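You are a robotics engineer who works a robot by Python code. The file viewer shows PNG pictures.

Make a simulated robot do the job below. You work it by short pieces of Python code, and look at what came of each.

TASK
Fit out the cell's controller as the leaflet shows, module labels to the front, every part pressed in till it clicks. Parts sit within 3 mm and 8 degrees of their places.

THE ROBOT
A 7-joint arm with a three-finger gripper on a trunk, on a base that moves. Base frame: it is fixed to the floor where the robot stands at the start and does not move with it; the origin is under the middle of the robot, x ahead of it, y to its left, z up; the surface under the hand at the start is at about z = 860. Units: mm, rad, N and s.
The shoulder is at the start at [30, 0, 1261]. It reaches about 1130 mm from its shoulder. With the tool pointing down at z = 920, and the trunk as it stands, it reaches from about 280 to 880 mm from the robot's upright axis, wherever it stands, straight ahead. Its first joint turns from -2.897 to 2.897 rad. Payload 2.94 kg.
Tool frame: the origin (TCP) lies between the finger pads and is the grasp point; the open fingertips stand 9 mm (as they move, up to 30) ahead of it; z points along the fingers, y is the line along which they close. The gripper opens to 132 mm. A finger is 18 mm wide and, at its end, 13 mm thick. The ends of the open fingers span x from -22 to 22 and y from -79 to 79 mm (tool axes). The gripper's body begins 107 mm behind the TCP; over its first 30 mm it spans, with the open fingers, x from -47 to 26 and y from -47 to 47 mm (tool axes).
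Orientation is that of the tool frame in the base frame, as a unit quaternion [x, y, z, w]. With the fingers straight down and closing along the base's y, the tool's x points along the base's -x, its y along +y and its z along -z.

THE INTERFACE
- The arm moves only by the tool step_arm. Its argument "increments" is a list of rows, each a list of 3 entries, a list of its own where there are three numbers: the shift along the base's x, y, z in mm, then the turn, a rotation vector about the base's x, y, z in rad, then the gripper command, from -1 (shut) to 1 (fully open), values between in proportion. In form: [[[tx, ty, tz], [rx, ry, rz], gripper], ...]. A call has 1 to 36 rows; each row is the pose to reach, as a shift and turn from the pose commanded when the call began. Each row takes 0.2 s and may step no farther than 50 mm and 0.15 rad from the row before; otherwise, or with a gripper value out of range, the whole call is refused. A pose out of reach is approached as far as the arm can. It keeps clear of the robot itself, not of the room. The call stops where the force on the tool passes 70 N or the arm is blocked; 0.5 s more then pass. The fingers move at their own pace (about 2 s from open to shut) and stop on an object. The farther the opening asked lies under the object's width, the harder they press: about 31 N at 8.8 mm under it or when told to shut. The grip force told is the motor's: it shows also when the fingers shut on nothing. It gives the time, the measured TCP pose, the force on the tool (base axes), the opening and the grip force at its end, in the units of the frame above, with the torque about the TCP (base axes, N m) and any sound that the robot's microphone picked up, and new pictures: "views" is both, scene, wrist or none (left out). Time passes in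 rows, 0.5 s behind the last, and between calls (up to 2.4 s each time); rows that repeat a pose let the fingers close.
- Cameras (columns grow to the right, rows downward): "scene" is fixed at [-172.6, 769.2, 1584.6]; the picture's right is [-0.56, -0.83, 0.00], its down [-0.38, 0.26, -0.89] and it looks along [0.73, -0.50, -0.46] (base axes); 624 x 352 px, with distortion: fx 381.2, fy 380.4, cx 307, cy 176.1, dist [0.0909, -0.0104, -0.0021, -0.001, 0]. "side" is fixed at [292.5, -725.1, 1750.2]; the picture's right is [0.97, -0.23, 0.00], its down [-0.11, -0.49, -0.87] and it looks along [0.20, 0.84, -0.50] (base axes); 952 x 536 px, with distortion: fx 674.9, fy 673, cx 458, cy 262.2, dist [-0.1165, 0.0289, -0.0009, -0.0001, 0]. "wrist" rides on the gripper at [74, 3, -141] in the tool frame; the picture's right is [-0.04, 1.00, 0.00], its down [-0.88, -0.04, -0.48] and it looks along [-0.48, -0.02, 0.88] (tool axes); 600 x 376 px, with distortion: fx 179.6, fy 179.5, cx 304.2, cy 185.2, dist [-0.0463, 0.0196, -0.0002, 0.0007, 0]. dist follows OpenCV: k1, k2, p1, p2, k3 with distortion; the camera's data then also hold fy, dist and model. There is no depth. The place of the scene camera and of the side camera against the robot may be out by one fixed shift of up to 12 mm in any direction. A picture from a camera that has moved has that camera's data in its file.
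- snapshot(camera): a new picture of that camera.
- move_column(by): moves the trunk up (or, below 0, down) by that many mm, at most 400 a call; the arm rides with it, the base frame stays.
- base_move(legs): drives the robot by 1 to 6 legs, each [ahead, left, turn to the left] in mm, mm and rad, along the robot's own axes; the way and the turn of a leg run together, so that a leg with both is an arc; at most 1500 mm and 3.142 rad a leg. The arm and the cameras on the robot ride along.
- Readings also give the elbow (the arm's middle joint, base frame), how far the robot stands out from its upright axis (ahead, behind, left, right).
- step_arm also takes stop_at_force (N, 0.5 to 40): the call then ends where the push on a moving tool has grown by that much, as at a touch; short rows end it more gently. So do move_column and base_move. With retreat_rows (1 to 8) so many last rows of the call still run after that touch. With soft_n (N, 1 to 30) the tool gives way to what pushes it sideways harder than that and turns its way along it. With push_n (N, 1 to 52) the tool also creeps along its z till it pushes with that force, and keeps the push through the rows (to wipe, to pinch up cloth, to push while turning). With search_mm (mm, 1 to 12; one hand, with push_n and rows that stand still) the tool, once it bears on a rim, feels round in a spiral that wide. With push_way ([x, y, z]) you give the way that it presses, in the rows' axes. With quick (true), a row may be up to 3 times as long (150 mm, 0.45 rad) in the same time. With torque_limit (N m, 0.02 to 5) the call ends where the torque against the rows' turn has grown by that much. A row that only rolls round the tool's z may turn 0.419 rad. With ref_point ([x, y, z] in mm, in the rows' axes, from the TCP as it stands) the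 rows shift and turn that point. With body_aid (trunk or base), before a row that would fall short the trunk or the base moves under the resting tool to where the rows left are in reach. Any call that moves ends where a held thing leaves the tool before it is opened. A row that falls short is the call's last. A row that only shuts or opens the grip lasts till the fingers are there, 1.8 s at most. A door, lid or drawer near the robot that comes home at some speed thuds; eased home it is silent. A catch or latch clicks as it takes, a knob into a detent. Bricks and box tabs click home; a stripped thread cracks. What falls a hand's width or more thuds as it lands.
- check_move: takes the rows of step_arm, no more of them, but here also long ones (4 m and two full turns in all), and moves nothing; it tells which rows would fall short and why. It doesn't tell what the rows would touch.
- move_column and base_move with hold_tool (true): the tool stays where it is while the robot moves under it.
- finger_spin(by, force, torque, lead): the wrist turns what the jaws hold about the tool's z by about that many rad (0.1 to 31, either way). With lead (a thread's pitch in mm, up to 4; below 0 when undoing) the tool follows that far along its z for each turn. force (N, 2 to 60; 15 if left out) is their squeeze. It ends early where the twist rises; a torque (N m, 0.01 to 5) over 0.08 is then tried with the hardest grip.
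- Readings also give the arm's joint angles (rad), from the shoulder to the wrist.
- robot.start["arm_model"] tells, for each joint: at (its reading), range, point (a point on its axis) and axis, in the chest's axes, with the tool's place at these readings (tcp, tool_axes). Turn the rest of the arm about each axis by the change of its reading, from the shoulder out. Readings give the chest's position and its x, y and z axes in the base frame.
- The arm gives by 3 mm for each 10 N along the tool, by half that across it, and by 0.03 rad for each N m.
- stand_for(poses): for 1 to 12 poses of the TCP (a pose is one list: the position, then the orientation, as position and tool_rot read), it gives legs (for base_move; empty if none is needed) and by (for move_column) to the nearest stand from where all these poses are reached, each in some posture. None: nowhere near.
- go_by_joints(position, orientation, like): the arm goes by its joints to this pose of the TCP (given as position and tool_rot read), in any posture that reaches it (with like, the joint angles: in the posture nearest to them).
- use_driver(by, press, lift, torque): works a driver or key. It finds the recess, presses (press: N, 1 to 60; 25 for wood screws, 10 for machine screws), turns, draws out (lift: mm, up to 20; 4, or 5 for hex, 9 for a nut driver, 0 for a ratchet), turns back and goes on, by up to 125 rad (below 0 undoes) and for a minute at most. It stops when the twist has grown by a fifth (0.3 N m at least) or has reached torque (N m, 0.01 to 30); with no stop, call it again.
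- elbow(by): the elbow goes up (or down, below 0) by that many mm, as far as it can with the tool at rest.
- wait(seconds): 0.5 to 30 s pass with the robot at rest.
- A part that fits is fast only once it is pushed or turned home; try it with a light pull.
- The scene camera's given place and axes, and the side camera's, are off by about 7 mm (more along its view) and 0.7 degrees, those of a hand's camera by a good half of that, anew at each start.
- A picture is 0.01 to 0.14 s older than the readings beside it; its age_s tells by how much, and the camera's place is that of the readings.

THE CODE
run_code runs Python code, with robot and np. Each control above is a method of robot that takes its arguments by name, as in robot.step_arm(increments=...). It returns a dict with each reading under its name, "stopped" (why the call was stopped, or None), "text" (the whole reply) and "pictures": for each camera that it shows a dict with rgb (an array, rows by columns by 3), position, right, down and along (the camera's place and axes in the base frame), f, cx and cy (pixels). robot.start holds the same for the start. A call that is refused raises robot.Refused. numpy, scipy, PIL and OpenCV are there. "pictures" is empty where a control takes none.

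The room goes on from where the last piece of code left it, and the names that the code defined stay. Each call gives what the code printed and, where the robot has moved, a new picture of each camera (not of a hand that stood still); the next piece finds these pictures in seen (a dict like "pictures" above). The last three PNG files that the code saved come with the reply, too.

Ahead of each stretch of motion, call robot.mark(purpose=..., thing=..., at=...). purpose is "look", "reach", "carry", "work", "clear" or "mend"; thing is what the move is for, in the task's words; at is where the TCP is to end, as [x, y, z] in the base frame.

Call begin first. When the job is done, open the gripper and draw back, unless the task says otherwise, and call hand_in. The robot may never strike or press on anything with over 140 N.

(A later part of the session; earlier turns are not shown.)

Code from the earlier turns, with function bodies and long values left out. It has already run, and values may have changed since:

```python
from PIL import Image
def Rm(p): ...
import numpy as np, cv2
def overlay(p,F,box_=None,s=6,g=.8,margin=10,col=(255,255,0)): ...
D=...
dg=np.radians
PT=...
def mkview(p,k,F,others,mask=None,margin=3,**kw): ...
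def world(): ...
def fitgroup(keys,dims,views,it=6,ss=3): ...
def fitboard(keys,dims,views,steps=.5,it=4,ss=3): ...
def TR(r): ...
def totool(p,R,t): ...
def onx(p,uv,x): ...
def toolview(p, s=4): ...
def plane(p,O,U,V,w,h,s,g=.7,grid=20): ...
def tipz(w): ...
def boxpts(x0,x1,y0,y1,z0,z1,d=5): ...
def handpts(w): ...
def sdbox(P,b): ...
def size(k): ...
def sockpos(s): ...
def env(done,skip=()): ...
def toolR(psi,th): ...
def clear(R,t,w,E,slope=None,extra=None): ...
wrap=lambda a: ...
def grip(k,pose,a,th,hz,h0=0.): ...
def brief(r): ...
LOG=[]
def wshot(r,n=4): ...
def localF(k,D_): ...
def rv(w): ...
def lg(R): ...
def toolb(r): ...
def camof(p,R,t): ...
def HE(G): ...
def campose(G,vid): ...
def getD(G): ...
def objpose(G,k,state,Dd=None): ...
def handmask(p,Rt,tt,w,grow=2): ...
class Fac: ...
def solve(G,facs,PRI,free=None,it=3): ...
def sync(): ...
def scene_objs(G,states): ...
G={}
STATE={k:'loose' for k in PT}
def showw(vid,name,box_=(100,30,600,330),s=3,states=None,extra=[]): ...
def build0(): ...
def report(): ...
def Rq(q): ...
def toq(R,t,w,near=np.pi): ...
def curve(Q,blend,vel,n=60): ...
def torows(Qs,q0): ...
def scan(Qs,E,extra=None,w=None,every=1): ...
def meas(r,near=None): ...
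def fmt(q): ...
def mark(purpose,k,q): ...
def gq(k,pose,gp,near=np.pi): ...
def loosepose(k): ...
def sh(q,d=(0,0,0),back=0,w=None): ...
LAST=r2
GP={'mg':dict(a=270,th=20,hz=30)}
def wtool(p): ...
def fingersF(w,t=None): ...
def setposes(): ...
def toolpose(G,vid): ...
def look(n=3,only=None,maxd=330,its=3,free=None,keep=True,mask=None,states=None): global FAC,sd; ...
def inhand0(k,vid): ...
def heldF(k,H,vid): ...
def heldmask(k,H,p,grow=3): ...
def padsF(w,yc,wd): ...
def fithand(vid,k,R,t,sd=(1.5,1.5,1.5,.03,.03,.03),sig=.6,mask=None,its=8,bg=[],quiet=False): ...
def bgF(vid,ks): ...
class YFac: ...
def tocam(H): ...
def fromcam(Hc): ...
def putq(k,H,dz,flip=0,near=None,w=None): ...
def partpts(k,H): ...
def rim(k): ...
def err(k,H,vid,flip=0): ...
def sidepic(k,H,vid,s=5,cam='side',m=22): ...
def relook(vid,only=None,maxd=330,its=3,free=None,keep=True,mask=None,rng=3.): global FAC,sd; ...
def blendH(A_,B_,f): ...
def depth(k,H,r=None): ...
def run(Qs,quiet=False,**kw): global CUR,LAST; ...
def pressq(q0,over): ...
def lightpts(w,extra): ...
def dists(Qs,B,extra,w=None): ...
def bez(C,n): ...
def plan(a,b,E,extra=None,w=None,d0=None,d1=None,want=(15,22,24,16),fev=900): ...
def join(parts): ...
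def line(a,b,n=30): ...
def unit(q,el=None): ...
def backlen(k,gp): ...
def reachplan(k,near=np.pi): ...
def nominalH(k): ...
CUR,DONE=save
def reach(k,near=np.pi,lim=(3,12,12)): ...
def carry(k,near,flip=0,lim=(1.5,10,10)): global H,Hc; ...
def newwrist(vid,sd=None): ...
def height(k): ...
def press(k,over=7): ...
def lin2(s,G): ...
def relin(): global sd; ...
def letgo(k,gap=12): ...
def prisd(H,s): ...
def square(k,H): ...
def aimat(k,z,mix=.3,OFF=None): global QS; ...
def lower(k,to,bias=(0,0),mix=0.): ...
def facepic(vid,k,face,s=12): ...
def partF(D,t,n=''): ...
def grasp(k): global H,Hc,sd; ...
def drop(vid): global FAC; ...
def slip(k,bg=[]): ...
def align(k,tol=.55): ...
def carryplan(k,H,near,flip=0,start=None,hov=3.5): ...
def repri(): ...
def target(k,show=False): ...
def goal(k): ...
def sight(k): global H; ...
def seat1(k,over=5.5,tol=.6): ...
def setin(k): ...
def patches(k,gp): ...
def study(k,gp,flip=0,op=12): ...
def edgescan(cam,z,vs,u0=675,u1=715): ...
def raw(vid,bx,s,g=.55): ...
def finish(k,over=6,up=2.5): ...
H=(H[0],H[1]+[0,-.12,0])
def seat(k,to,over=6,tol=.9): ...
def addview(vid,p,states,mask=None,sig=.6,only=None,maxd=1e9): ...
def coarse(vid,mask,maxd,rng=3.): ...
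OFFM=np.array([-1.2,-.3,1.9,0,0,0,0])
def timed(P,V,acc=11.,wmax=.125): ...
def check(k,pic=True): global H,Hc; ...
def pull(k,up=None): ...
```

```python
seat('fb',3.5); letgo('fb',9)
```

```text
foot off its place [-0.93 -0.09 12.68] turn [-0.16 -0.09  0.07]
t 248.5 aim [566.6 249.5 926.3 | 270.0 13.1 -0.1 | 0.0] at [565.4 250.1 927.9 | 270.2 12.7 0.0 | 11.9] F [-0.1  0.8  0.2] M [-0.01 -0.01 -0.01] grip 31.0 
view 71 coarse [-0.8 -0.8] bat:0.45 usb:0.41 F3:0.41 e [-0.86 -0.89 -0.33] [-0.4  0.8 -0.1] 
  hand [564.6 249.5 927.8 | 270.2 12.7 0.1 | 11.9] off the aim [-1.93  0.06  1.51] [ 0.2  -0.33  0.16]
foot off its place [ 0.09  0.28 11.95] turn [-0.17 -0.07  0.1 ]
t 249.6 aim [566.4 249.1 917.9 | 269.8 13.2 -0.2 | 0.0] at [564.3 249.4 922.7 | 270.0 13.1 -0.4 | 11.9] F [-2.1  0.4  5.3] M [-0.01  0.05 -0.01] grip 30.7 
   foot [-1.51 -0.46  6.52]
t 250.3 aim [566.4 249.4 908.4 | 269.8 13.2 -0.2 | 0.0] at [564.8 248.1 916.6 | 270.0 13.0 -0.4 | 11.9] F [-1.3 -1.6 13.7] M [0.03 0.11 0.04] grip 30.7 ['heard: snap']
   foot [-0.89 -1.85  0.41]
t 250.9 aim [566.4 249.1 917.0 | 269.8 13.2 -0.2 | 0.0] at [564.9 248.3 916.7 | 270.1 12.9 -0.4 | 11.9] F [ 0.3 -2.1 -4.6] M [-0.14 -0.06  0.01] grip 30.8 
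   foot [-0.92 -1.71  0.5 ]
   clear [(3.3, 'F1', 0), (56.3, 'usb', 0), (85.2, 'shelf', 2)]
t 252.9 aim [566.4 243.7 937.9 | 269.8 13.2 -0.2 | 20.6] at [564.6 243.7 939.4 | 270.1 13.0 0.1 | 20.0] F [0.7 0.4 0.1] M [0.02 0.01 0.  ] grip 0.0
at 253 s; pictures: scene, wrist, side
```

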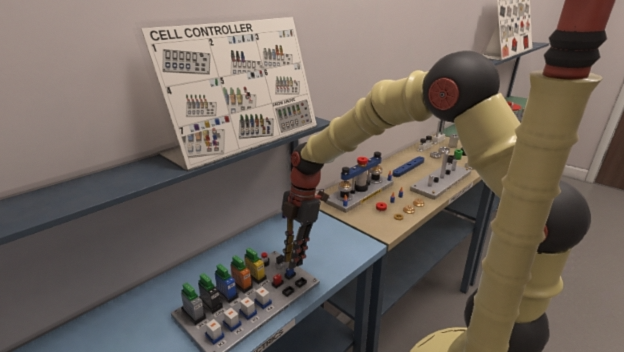

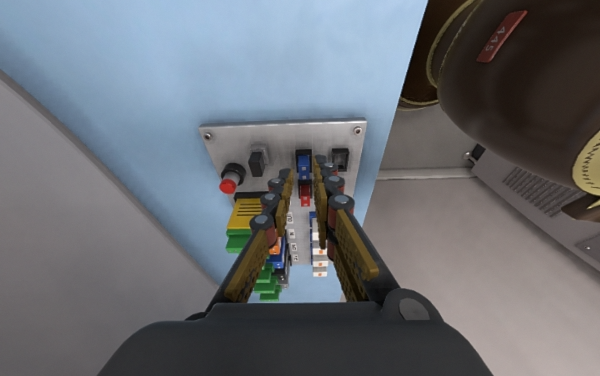

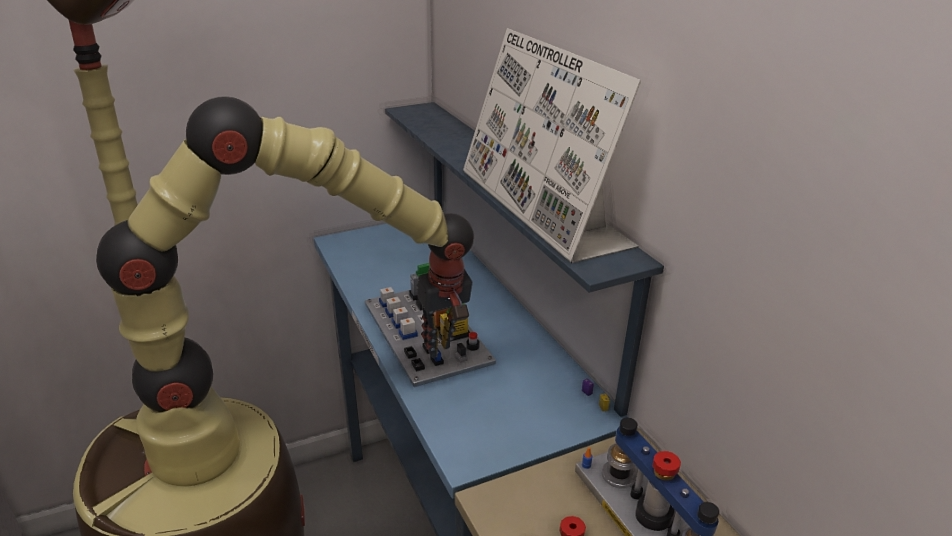

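```python
import inspect
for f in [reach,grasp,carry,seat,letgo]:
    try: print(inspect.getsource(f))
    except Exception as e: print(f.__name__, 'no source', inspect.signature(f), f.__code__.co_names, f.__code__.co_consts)
print(PT['fy'],PT['fp']); print({k:v for k,v in D.items()})
```

```text
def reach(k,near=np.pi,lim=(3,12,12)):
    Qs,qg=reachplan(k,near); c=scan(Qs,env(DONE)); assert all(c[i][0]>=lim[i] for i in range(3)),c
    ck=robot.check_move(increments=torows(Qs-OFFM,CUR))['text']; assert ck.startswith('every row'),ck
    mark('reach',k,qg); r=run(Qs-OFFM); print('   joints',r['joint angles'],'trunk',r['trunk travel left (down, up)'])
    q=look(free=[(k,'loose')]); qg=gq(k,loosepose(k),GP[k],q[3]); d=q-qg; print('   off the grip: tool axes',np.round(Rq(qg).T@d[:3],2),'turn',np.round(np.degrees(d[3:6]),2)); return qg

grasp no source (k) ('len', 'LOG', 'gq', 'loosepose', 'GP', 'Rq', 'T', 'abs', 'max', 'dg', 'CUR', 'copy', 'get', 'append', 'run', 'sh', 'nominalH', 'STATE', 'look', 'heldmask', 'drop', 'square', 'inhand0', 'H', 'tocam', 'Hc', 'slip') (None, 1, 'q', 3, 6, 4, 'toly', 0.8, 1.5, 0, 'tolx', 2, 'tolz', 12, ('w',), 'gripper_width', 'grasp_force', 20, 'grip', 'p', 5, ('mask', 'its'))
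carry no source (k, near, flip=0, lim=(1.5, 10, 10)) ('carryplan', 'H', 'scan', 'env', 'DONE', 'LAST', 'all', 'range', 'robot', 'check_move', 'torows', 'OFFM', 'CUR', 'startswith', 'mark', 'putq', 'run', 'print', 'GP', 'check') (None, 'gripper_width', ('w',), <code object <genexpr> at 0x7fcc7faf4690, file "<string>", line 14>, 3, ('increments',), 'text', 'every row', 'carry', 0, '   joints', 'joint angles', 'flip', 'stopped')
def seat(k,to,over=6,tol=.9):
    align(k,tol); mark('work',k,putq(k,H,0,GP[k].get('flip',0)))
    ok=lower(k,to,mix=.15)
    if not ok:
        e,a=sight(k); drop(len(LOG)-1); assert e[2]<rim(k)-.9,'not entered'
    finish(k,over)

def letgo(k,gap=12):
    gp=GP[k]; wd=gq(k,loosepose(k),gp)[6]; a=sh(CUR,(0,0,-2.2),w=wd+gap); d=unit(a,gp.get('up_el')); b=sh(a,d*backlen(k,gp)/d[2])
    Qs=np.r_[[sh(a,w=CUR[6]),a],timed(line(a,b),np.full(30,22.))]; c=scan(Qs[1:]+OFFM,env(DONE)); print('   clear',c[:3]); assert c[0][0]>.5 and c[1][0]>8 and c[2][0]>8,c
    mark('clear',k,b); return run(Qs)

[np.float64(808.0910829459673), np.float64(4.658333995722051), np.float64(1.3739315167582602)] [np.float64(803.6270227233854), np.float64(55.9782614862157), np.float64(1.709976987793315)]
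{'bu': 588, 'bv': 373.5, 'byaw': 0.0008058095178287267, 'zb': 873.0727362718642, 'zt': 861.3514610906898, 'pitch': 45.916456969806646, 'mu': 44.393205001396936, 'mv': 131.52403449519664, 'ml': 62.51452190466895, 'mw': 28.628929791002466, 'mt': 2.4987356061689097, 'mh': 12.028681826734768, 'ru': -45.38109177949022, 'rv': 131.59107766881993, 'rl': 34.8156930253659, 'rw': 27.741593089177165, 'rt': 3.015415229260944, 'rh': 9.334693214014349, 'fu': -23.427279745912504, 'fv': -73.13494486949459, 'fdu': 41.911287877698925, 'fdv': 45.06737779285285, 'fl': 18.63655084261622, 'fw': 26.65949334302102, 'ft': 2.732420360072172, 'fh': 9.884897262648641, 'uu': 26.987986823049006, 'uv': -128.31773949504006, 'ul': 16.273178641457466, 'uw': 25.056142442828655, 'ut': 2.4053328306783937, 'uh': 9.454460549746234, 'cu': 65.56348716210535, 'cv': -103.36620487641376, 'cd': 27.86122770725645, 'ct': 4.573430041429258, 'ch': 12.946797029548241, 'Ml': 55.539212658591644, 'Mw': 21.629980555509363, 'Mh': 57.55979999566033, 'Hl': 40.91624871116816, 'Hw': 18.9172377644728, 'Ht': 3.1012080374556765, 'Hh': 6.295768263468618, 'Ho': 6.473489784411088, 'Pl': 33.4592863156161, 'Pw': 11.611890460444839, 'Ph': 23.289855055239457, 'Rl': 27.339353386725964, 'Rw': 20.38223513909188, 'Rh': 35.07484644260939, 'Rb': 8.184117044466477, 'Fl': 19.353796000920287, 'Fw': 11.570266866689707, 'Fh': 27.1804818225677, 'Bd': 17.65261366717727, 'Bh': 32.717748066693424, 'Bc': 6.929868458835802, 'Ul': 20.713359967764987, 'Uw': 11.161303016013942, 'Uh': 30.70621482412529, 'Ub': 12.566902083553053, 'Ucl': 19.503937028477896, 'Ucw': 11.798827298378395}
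at 253 s; pictures: none, as the robot has not moved
```

```python
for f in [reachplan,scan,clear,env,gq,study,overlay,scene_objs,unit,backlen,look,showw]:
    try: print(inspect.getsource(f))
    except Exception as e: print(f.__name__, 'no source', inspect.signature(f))
Qs,qg=reachplan('fy',dg(169)); print(len(Qs)); 
for q in Qs: print(fmt(q), clear(q,env(DONE)))
print(robot.check_move(increments=torows(Qs-OFFM,CUR))['text'])
```

```text
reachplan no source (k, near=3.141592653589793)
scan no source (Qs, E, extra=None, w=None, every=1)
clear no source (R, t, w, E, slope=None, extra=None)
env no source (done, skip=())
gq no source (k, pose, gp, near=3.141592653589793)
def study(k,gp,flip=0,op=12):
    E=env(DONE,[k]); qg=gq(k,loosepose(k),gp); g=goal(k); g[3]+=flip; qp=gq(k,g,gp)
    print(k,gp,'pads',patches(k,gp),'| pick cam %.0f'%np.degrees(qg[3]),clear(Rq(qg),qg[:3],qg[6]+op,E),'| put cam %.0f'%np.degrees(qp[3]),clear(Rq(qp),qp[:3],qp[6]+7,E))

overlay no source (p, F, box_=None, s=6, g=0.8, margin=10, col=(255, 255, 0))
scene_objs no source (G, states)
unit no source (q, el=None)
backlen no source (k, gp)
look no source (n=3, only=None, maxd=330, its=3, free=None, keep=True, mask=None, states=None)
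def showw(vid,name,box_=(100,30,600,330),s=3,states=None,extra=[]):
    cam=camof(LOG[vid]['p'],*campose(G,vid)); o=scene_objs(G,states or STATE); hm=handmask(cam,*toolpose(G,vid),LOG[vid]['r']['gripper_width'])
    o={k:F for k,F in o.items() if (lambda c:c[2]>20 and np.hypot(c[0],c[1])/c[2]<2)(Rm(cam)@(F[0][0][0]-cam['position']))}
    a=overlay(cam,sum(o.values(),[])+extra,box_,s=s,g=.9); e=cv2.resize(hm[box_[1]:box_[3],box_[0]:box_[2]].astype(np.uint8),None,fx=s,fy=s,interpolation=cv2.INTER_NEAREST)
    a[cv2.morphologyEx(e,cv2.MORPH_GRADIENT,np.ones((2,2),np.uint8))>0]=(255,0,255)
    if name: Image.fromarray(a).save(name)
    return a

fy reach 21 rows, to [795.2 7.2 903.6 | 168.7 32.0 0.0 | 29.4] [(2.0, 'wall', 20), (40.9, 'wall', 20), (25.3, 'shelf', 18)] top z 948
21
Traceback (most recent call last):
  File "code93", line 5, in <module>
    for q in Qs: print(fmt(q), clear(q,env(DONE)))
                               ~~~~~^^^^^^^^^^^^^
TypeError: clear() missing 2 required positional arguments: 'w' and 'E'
at 253 s; pictures: none, as the robot has not moved
```

```python
E=env(DONE)
for q in Qs: print(fmt(q), clear(Rq(q),q[:3],q[6],E))
print(robot.check_move(increments=torows(Qs-OFFM,CUR))['text'])
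print(type(E)); 
try:
    print({k:v for k,v in E.items() if k in('wall','post','shelf','bench')})
except Exception as e: print(e, E[:6])
showw(68,'a.png',(0,120,330,376),4)
```

```text
[567.8 239.8 943.0 | 269.4 13.3 -0.2 | 29.4] [(15.1, 'fb'), (79.5, 'usb'), (83.1, 'shelf')]
[576.4 229.1 946.5 | 266.8 13.8 -0.2 | 29.4] [(15.2, 'usb'), (83.5, 'usb'), (77.6, 'shelf')]
[587.9 215.4 947.6 | 262.2 14.7 -0.1 | 29.4] [(19.0, 'usb'), (88.7, 'usb'), (71.6, 'shelf')]
[602.0 199.1 947.4 | 255.9 15.8 -0.1 | 29.4] [(26.5, 'usb'), (91.6, 'shelf'), (66.3, 'shelf')]
[616.1 183.0 946.5 | 248.8 17.1 -0.1 | 29.4] [(27.1, 'usb'), (88.3, 'shelf'), (62.9, 'shelf')]
[629.3 168.1 945.5 | 241.8 18.4 -0.1 | 29.4] [(34.5, 'usb'), (86.8, 'shelf'), (61.2, 'shelf')]
[641.9 153.8 944.5 | 234.8 19.7 -0.1 | 29.4] [(48.0, 'usb'), (86.5, 'shelf'), (60.8, 'shelf')]
[654.2 140.1 943.6 | 227.8 21.0 -0.1 | 29.4] [(47.3, 'bench'), (87.0, 'shelf'), (61.1, 'shelf')]
[666.2 126.5 942.9 | 220.8 22.3 -0.1 | 29.4] [(46.3, 'bench'), (87.5, 'shelf'), (61.6, 'shelf')]
[678.1 113.0 942.3 | 213.8 23.6 -0.1 | 29.4] [(45.5, 'bench'), (86.8, 'shelf'), (62.0, 'shelf')]
[690.1 99.4 941.8 | 206.8 24.9 -0.1 | 29.4] [(44.8, 'bench'), (86.6, 'shelf'), (61.8, 'shelf')]
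[702.2 85.4 941.4 | 199.8 26.2 -0.0 | 29.4] [(44.3, 'bench'), (86.7, 'shelf'), (60.6, 'shelf')]
[714.7 71.1 941.0 | 192.8 27.5 -0.0 | 29.4] [(43.7, 'bench'), (87.1, 'shelf'), (57.8, 'shelf')]
[727.9 55.9 940.4 | 185.8 28.8 -0.0 | 29.4] [(43.0, 'bench'), (88.1, 'shelf'), (53.0, 'shelf')]
[741.9 40.1 939.5 | 179.0 30.1 -0.0 | 29.4] [(42.0, 'bench'), (89.9, 'shelf'), (45.8, 'shelf')]
[754.2 26.5 937.9 | 173.6 31.1 -0.0 | 29.4] [(34.4, 'fp'), (83.5, 'wall'), (37.9, 'shelf')]
[764.3 16.5 935.2 | 170.0 31.8 -0.0 | 29.4] [(27.3, 'fp'), (72.2, 'wall'), (31.1, 'shelf')]
[772.1 11.8 929.8 | 168.7 32.0 0.0 | 29.4] [(19.8, 'fp'), (64.0, 'wall'), (27.0, 'shelf')]
[782.0 9.9 918.6 | 168.7 32.0 0.0 | 29.4] [(9.2, 'fy'), (54.2, 'wall'), (25.3, 'shelf')]
[791.6 7.9 907.7 | 168.7 32.0 0.0 | 29.4] [(5.0, 'fy'), (44.5, 'wall'), (26.7, 'shelf')]
[795.2 7.2 903.6 | 168.7 32.0 0.0 | 29.4] [(2.0, 'wall'), (40.9, 'wall'), (28.0, 'shelf')]
every row is in reach
<class 'dict'>
{'bench': (650, 440, 0, 372, 992, 836.3514610906898, 861.3514610906898), 'wall': (936, 400, 0, 200, 3000, 0, 2500), 'shelf': (765, 440, 0, 140, 992, 1191.3514610906898, 1203.3514610906898), 'post': (830, -20, 0, 12, 24, 861.3514610906898, 1191)}
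at 253 s; pictures: scene, wrist, side, a.png
```

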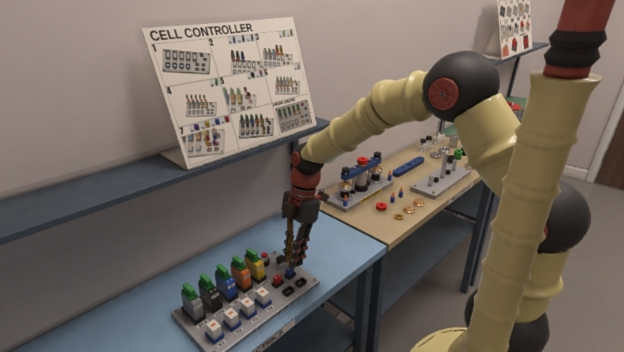

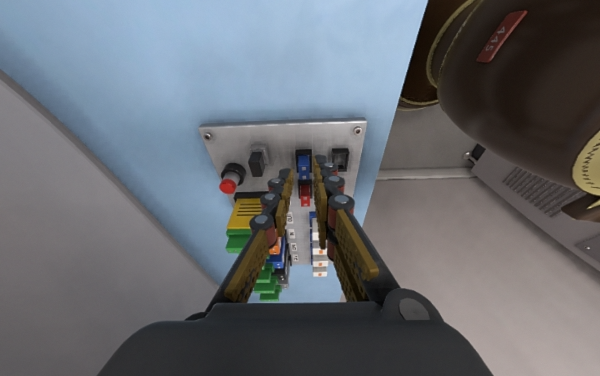

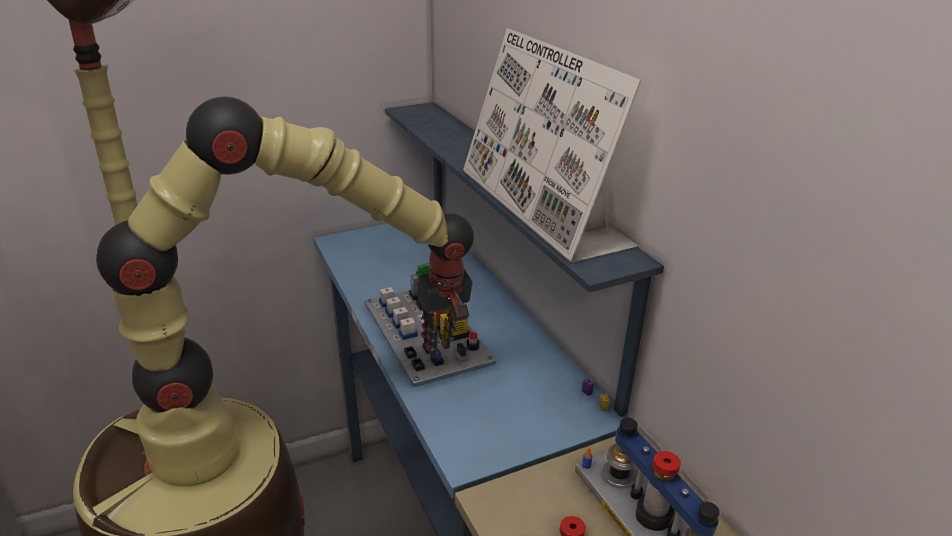

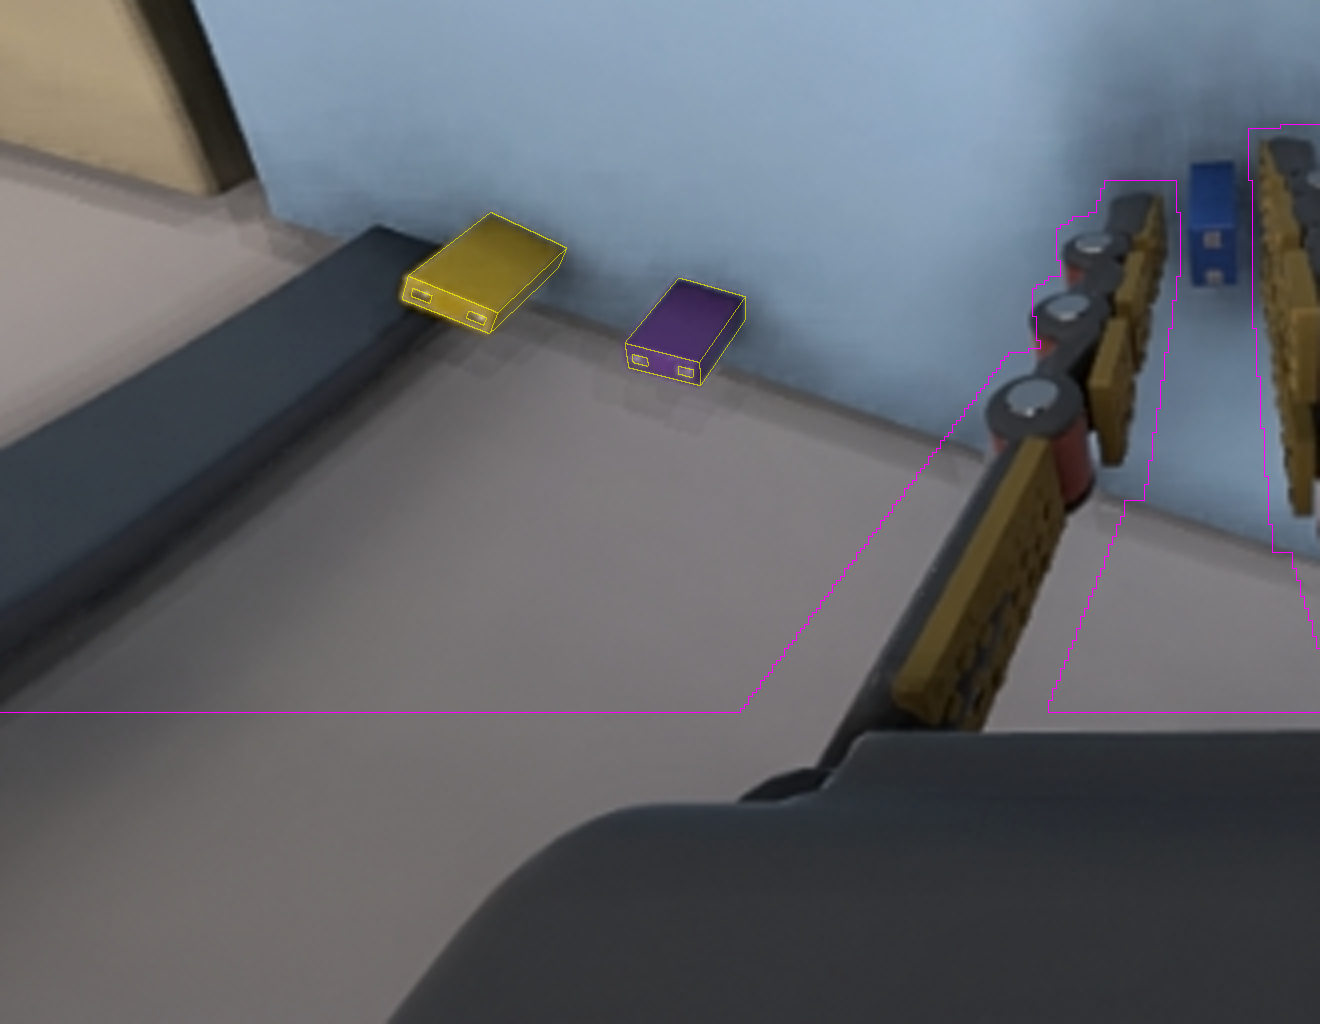

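```python
cam=camof(LOG[68]['p'],*campose(G,68)); print(cam.keys())
def bp(cam,uv,z):
    K=np.array([[cam['f'],0,cam['cx']],[0,cam['fy'],cam['cy']],[0,0,1]],float)
    n=cv2.undistortPointsIter(np.array([[uv]],float),K,np.array(cam['dist'],float),None,None,(3,50,1e-9))[0,0]
    d=Rm(cam).T@np.r_[n,1]; o=np.array(cam['position']); return o+d*(z-o[2])/d[2]
for p in [(272,217),(330,236),(545,305),(760,378),(980,453),(1110,495),(1319,558),(378,226),(435,241)]:
    print(p,np.round(bp(cam,(p[0]/4-.375,p[1]/4+120-.375),861.35),1))
for p in [(0,143),(215,195),(255,180)]:
    print('neighbour',p,np.round(bp(cam,(p[0]/4-.375,p[1]/4+120-.375),861.35),1))
```

```text
dict_keys(['position', 'right', 'down', 'along', 'f', 'cx', 'cy', 'fy', 'dist', 'model', 'age_s', 'rgb'])
(272, 217) [836.1 -55.3 861.4]
(330, 236) [836.8 -43.4 861.4]
(545, 305) [836.8   9.8 861.4]
(760, 378) [837.3  75.9 861.4]
(980, 453) [838.3 157.9 861.4]
(1110, 495) [838.  214.5 861.4]
(1319, 558) [835.1 322.7 861.4]
(378, 226) [824.6 -31.4 861.4]
(435, 241) [822.8 -18.1 861.4]
neighbour (0, 143) [ 837.4 -100.1  861.4]
neighbour (215, 195) [833.8 -65.8 861.4]
neighbour (255, 180) [821.5 -56.1 861.4]
at 253 s; pictures: none, as the robot has not moved
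```

```python
reach('fy',dg(169),lim=(1.5,12,15)); showw(len(LOG)-1,'a.png',(190,110,420,280),5)
```

```text
fy reach 21 rows, to [795.2 7.2 903.6 | 168.7 32.0 0.0 | 29.4] [(2.0, 'wall', 20), (40.9, 'wall', 20), (25.3, 'shelf', 18)] top z 948
t 257.6 aim [796.4 7.5 901.7 | 168.7 32.0 0.0 | 29.4] at [794.1 6.2 904.8 | 168.7 31.8 0.1 | 29.3] F [0.  0.2 0.6] M [0.   0.01 0.01] grip 0.1 
   joints [0.075, 0.342, 0.476, 1.475, 0.117, 0.291, -0.168] trunk [-106.0, 434.0]
view 72 coarse [0. 0.] fy:0.78 fp:0.53 e [-0.5   0.71 -0.45] [-0.6 -0.1  0.4] 
  hand [794.3 6.6 904.1 | 168.8 31.8 0.2 | 29.3] off the aim [-2.08 -0.89  2.39] [ 0.05 -0.25  0.18]
   off the grip: tool axes [ 0.5  -0.67 -0.73] turn [ 0.07 -0.25  0.18]
at 258 s; pictures: scene, wrist, side, a.png
```

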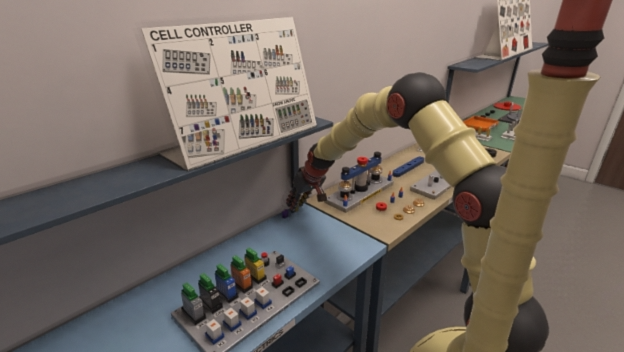

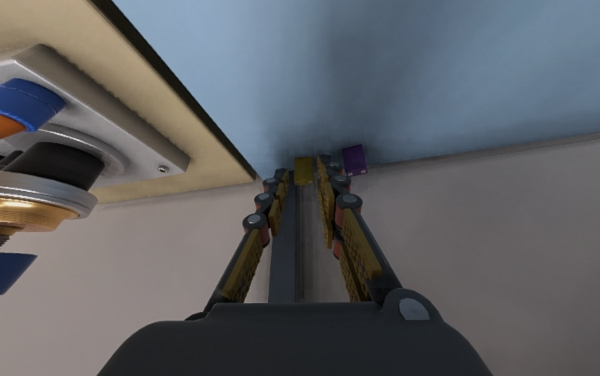

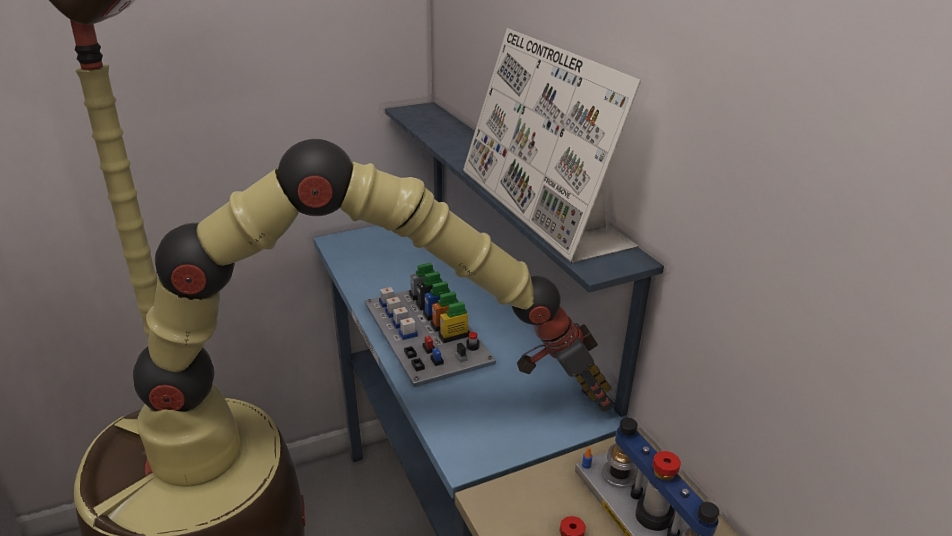

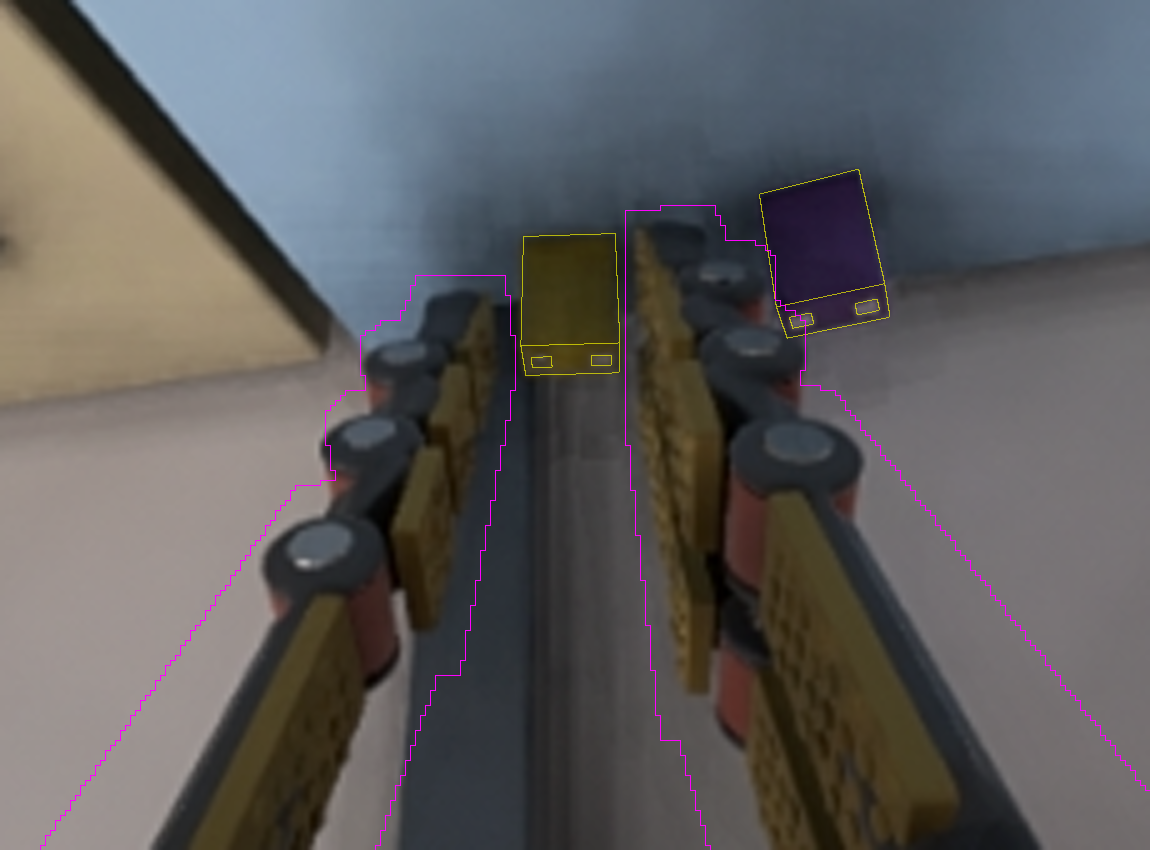

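```python
print(patches('fy',GP['fy']))
grasp('fy'); print(LAST['text'][:600]); raw_=LOG[-1]['p']['rgb']; Image.fromarray(raw_[120:260,230:380]).resize((900,840),Image.BICUBIC).point(lambda v:min(255,int(255*(v/255)**.7))).save('a.png')
```

```text
[103, 13, 13]
t 258.5 aim [796.4 7.5 901.7 | 168.7 32.0 0.0 | 7.4] at [794.6 5.8 905.1 | 168.7 31.8 0.1 | 19.8] F [ 0.7  0.3 -0.1] M [-0.02 -0.01  0.04] grip 30.9 ['mean force: [-0.1, 0.08, 0.19]']
view 73 coarse [0. 0.] fp:0.63 e [-0.2   0.6  -0.48] [-0.3  0.   0.2] 
  hand [795.0 6.2 904.4 | 168.8 31.7 0.2 | 19.8] off the aim [-1.41 -1.33  2.66] [ 0.03 -0.29  0.18]
in hand: moved [-0.4  -0.08  0.03] [0.02 0.01 0.07] sd [0.16 0.29 0.14] [0.17 0.22 0.55] rms 3.6 middle in tool [ 2.63 -0.4  29.51]
time_s: 258.5
position: [780.3, 150.0, 905.1]
tool_rot: [0.007, 0.962, -0.003, 0.274]
wrist_force: [0.6, 0.4, -0.1]
mean force: [-0.1, 0.08, 0.19]
moment: [-0.02, -0.01, 0.04]
gripper_width: 19.8
grasp_force: 30.9
joint angles: [0.075, 0.344, 0.476, 1.473, 0.115, 0.293, -0.164]
elbow: [297.9, 176.6, 1379.3]
joints allow a turn about the tool's z of: [3.142, -2.793]
trunk travel left (down, up): [-106.0, 434.0]
robot x, y, heading: [-0.3, 198.6, -0.011]
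stands out: [814.0, 270.0, 275.0, 270.0]
chest position: [6.5, 200.4, 1042.8]
chest axes: [[1.0, -0.0034, -0.0053], [0.0034, 1.0, -0.0006], [0.
at 259 s; pictures: scene, wrist, side, a.png
```

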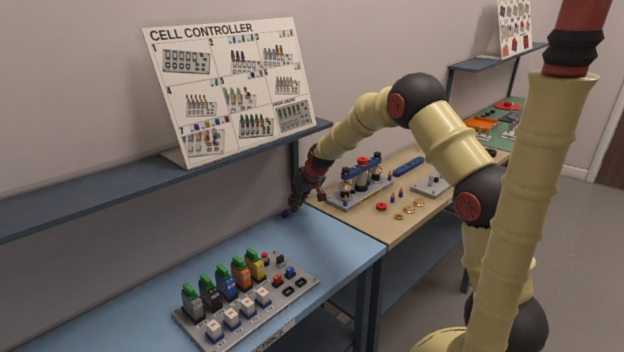

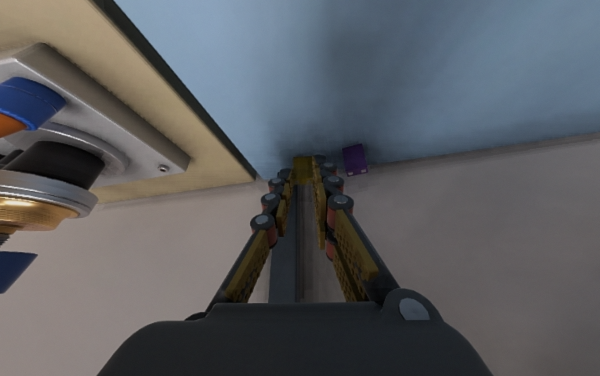

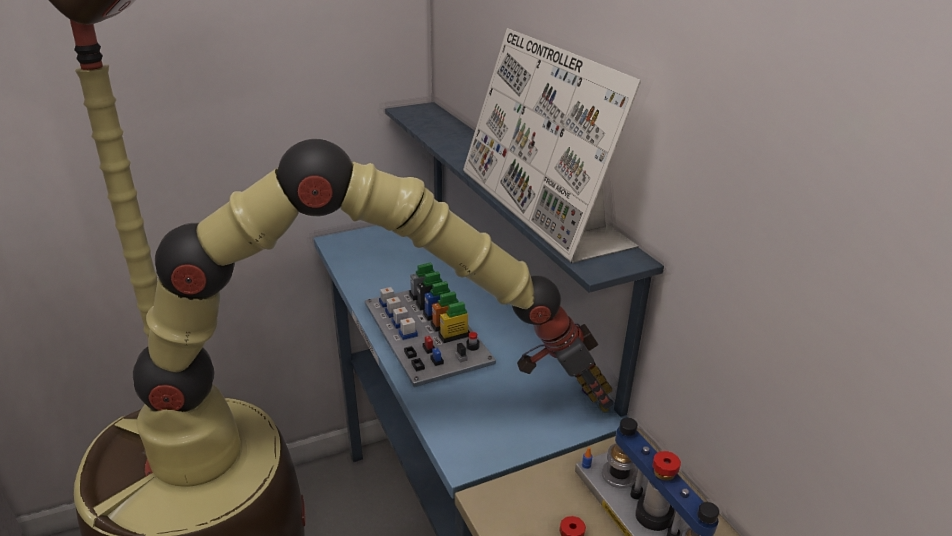

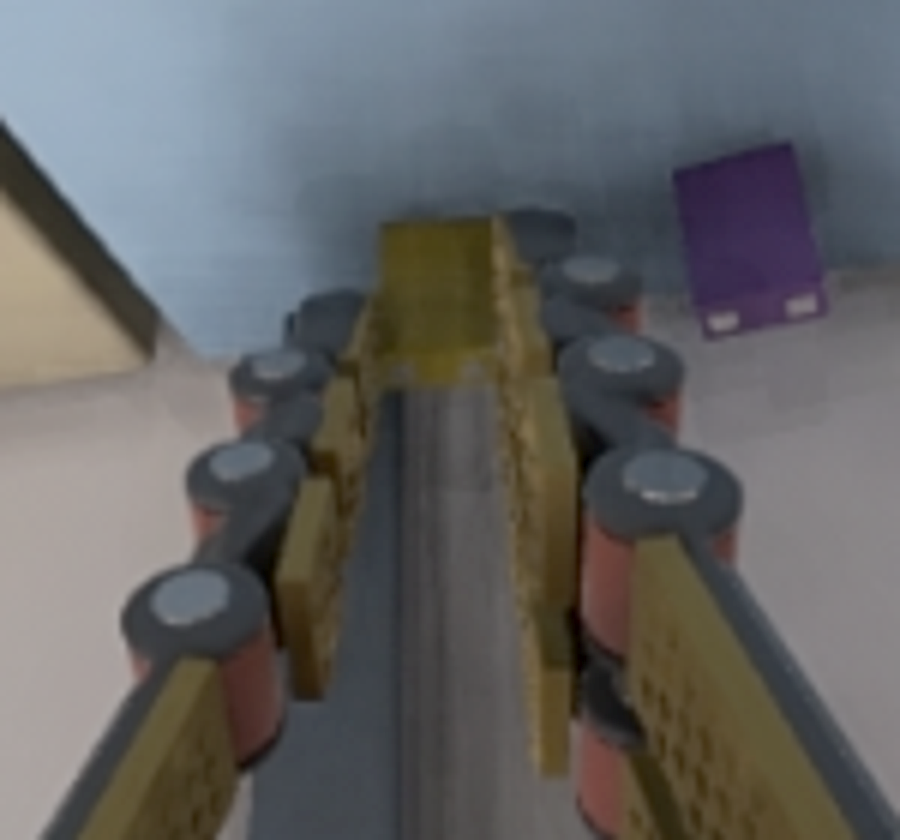

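```python
carry('fy',np.pi,0)
```

```text
fy carry 16 rows, to [509.5 300.3 929.5 | 180.0 31.7 0.0 | 7.4] [(3.4, 'wall', 0), (42.3, 'wall', 0), (24.0, 'shelf', 0)] part (16.4, 'fb', 8) top z 960
t 262.0 aim [510.7 300.6 927.6 | 180.0 31.7 0.0 | 7.4] at [510.5 300.0 929.9 | 180.3 31.6 0.1 | 19.8] F [-0.3 -0.2 -0.3] M [0.   0.02 0.03] grip 31.2 
   joints [-0.531, -0.52, 0.887, 2.023, -0.677, 0.286, 0.951]
view 74 coarse [0.8 0. ] rA:0.96 rB:0.53 rC:0.41 rD:0.42 F2:0.30 F3:0.31 e [0.54 0.15 0.37] [-2.2  0.7 -1. ] 
  hand [510.9 300.7 930.1 | 180.3 31.5 0.2 | 19.8] off the aim [0.22 0.16 2.47] [ 0.21 -0.22  0.21]
in hand: moved [-0.15  0.07  0.06] [ 0.07  0.08 -0.06] sd [0.09 0.16 0.12] [0.16 0.21 0.45] rms 9.5 middle in tool [ 2.76 -0.15 29.57]
foot off its place [ 1.27  0.32 13.91] turn [-0.19  0.23  0.1 ]
at 262 s; pictures: scene, wrist, side, a.png
```

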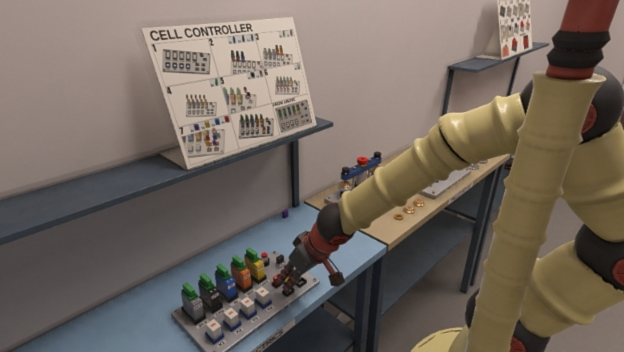

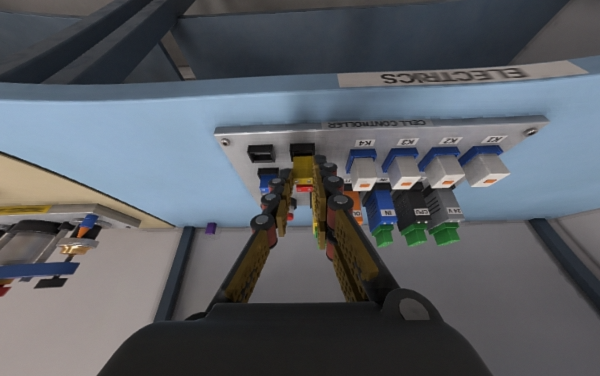

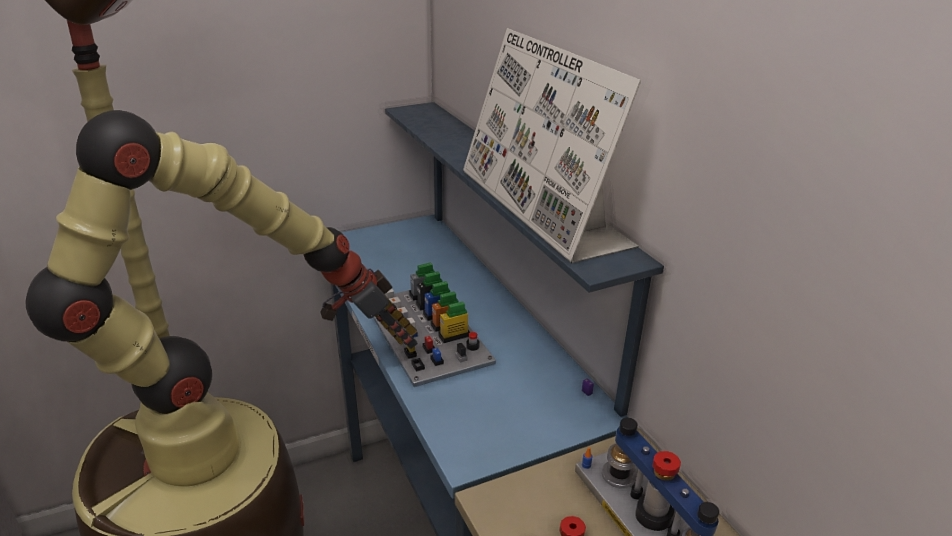

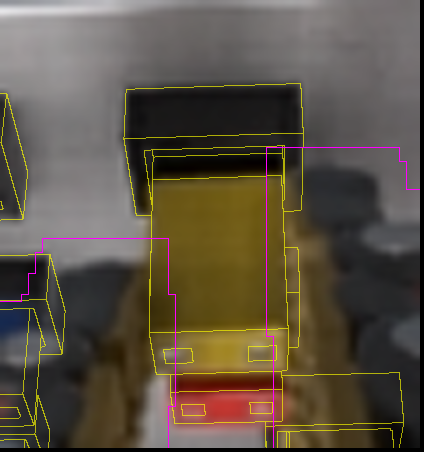

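```python
qp=putq('fy',H,0,0); print(fmt(qp),clear(Rq(qp),qp[:3],19.8,env(DONE)),clear(Rq(qp),qp[:3],27,env(DONE)))
seat('fy',3.5)
```

```text
[509.5 300.3 916.1 | 180.0 31.7 -0.0 | 7.4] [(2.3, 'F2'), (66.7, 'rA'), (99, '')] [(1.7, 'F2'), (64.5, 'rA'), (99, '')]
foot off its place [ 1.27  0.32 13.91] turn [-0.19  0.23  0.1 ]
t 262.7 aim [509.6 300.2 926.0 | 179.8 31.9 -0.2 | 7.4] at [508.3 300.9 926.7 | 180.1 32.0 -0.2 | 19.8] F [0.2 0.1 0.4] M [ 0.    0.01 -0.01] grip 30.2 
view 75 coarse [0.8 0. ] rA:0.94 rB:0.49 rC:0.47 rD:0.45 F3:0.35 e [ 0.06 -0.23  0.65] [-0.8 -1.3 -1.3] 
  hand [508.7 300.0 927.4 | 180.0 32.0 -0.2 | 19.8] off the aim [-0.92 -0.19  1.32] [0.19 0.05 0.05]
foot off its place [-0.55 -0.13 11.33] turn [ 0.14 -0.27  0.07]
t 263.7 aim [510.4 300.5 918.3 | 179.9 31.7 -0.1 | 7.4] at [509.0 300.4 922.8 | 180.2 31.5 0.1 | 19.8] F [-1.8 -0.2  6. ] M [-0.03  0.03  0.01] grip 30.9 
   foot [-0.57 -0.21  7.31]
t 264.6 aim [511.2 300.5 908.8 | 179.9 31.7 -0.1 | 7.4] at [508.3 299.6 915.9 | 180.2 31.7 0.0 | 19.8] F [-4.4  0.6 13.8] M [-0.01 -0.07  0.04] grip 30.2 ['heard: snap']
   foot [-1.05 -0.93  0.47]
t 265.3 aim [510.4 300.5 917.5 | 179.9 31.7 -0.1 | 7.4] at [508.8 299.6 916.2 | 180.2 31.2 0.2 | 19.8] F [-3.4  0.  -3.6] M [0.07 0.15 0.06] grip 30.8 
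   foot [-0.91 -1.07  0.65]
at 265 s; pictures: scene, wrist, side
```

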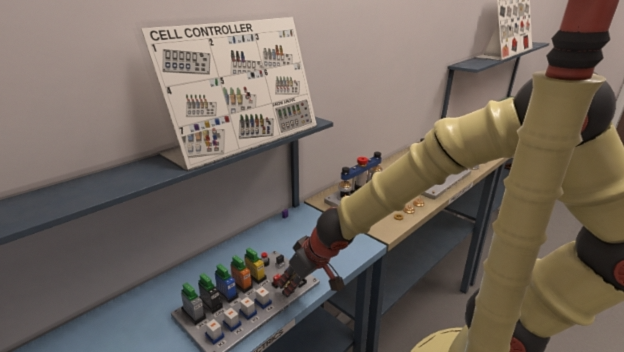

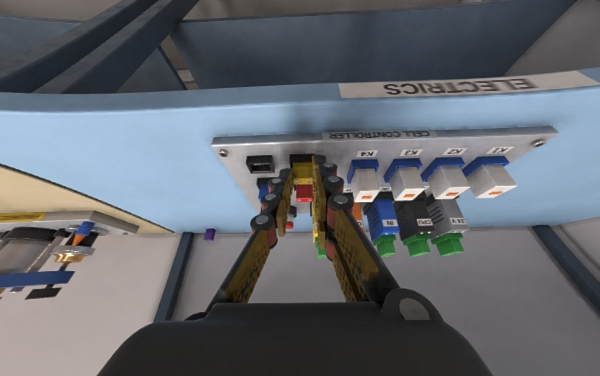

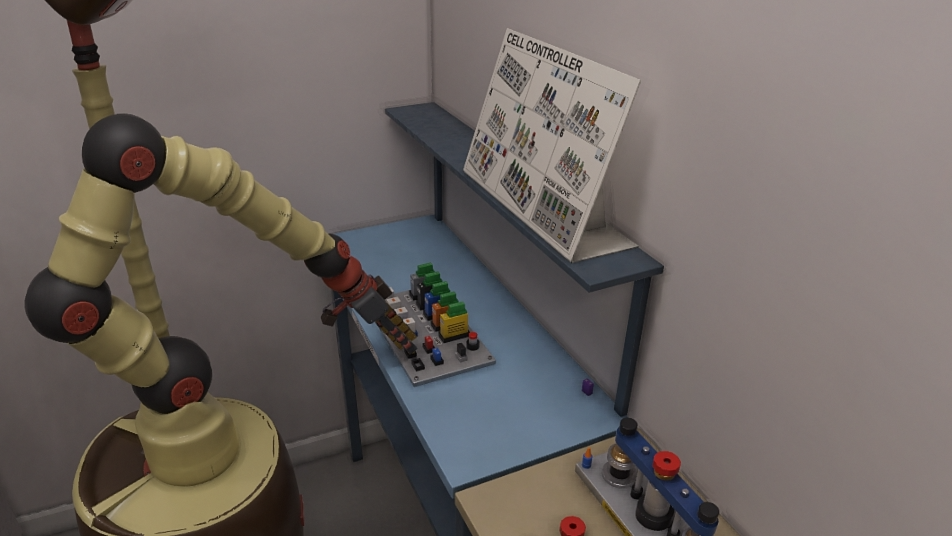

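```python
letgo('fy',8)
Qs,qg=reachplan('fp',dg(188)); E=env(DONE)
for q in Qs: print(fmt(q), clear(Rq(q),q[:3],q[6],E))
print(patches('fp',GP['fp']))
```

```text
clear [(2.8, 'F2', 0), (60.2, 'fy', 0), (99, '', 0)]
t 267.5 aim [493.5 300.5 942.7 | 179.9 31.7 -0.1 | 27.4] at [491.3 300.4 943.9 | 180.1 31.7 -0.2 | 27.1] F [-0.1 -0.6 -0.5] M [0. 0. 0.] grip 0.0 
fp reach 16 rows, to [791.5 54.2 903.8 | 188.0 31.0 -0.0 | 31.4] [(6.0, 'fp', 14), (52.6, 'wall', 15), (24.5, 'shelf', 13)] top z 952
[494.7 296.9 947.4 | 179.9 31.7 -0.1 | 31.4] [(22.8, 'fy'), (92.8, 'fy'), (99, '')]
[505.0 286.1 950.2 | 180.1 31.6 -0.1 | 31.4] [(19.8, 'fy'), (88.8, 'fy'), (99, '')]
[523.2 268.5 951.8 | 180.6 31.6 -0.1 | 31.4] [(15.2, 'fy'), (82.6, 'fy'), (99, '')]
[549.2 244.4 952.0 | 181.4 31.5 -0.0 | 31.4] [(20.2, 'fb'), (79.9, 'fy'), (99, '')]
[578.9 217.2 951.0 | 182.3 31.5 -0.0 | 31.4] [(14.9, 'fb'), (78.4, 'fb'), (99, '')]
[608.7 190.0 949.5 | 183.3 31.4 -0.0 | 31.4] [(19.8, 'usb'), (80.5, 'fb'), (99, '')]
[638.5 162.8 947.8 | 184.3 31.3 -0.0 | 31.4] [(42.5, 'board'), (83.8, 'usb'), (99, '')]
[668.1 135.5 945.9 | 185.3 31.2 -0.0 | 31.4] [(48.2, 'bench'), (99, ''), (99, '')]
[697.6 108.1 943.9 | 186.3 31.1 -0.0 | 31.4] [(46.2, 'bench'), (94.0, 'shelf'), (88.3, 'shelf')]
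[725.6 82.5 941.4 | 187.1 31.1 -0.0 | 31.4] [(43.7, 'bench'), (89.1, 'shelf'), (64.6, 'shelf')]
[747.0 63.8 938.5 | 187.6 31.0 -0.0 | 31.4] [(39.9, 'fp'), (91.5, 'shelf'), (44.1, 'shelf')]
[761.3 53.1 934.7 | 187.9 31.0 -0.0 | 31.4] [(29.5, 'fp'), (80.0, 'post'), (31.4, 'shelf')]
[769.1 51.0 929.0 | 188.0 31.0 -0.0 | 31.4] [(21.4, 'fp'), (71.9, 'post'), (26.6, 'shelf')]
[778.9 52.4 918.0 | 188.0 31.0 -0.0 | 31.4] [(8.6, 'fp'), (63.4, 'post'), (24.5, 'shelf')]
[788.2 53.7 907.6 | 188.0 31.0 -0.0 | 31.4] [(6.0, 'fp'), (55.7, 'post'), (25.4, 'shelf')]
[791.5 54.2 903.8 | 188.0 31.0 -0.0 | 31.4] [(6.0, 'fp'), (52.6, 'wall'), (26.4, 'shelf')]
[106, 16, 11]
at 268 s; pictures: scene, wrist, side
```

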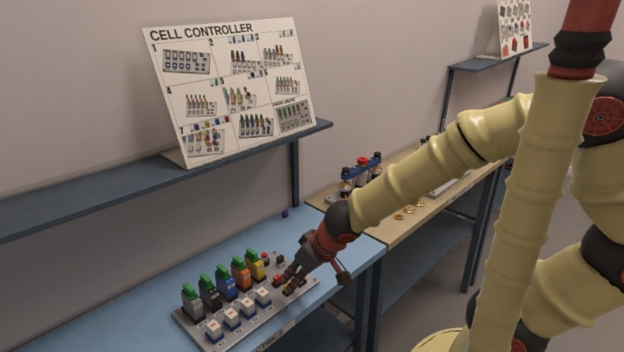

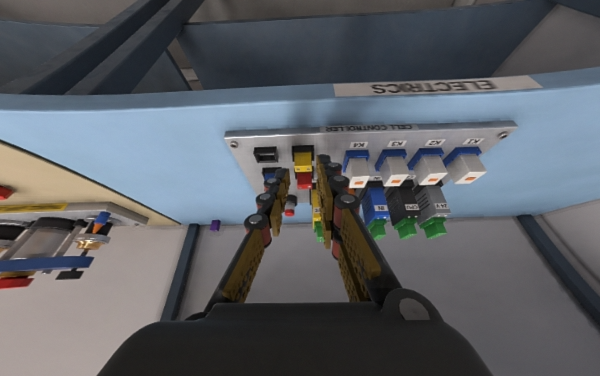

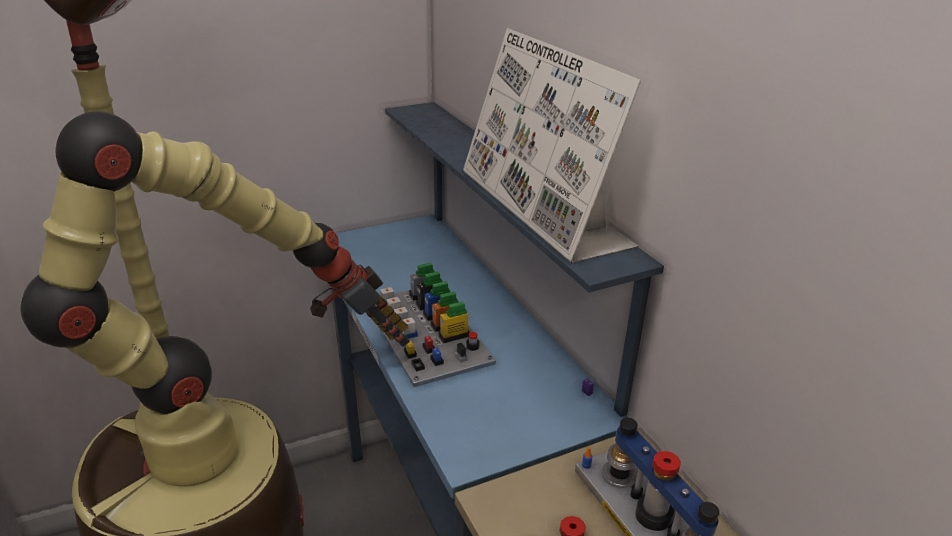

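```python
reach('fp',dg(188),lim=(2.5,12,15)); showw(len(LOG)-1,'a.png',(220,120,400,260),5)
```

```text
fp reach 16 rows, to [791.5 54.2 903.8 | 188.0 31.0 -0.0 | 31.4] [(6.0, 'fp', 14), (52.6, 'wall', 15), (24.5, 'shelf', 13)] top z 952
t 271.3 aim [792.7 54.5 901.9 | 188.0 31.0 -0.0 | 31.4] at [792.3 53.2 903.0 | 187.8 31.0 0.1 | 31.2] F [-0.4  0.5  0.5] M [ 0.01 -0.    0.02] grip 0.0 
   joints [0.073, 0.293, 0.571, 1.412, 0.529, 0.405, -0.838] trunk [-106.0, 434.0]
view 76 coarse [0. 0.] fp:0.45 e [-0.06  0.27 -0.39] [ 0.  -0.1  0.1] 
  hand [792.8 53.9 902.6 | 187.9 31.1 0.1 | 31.2] off the aim [ 0.04 -0.55  0.7 ] [-0.12  0.07  0.09]
   off the grip: tool axes [-0.39 -0.41  1.71] turn [-0.11  0.07  0.09]
at 271 s; pictures: scene, wrist, side, a.png
```

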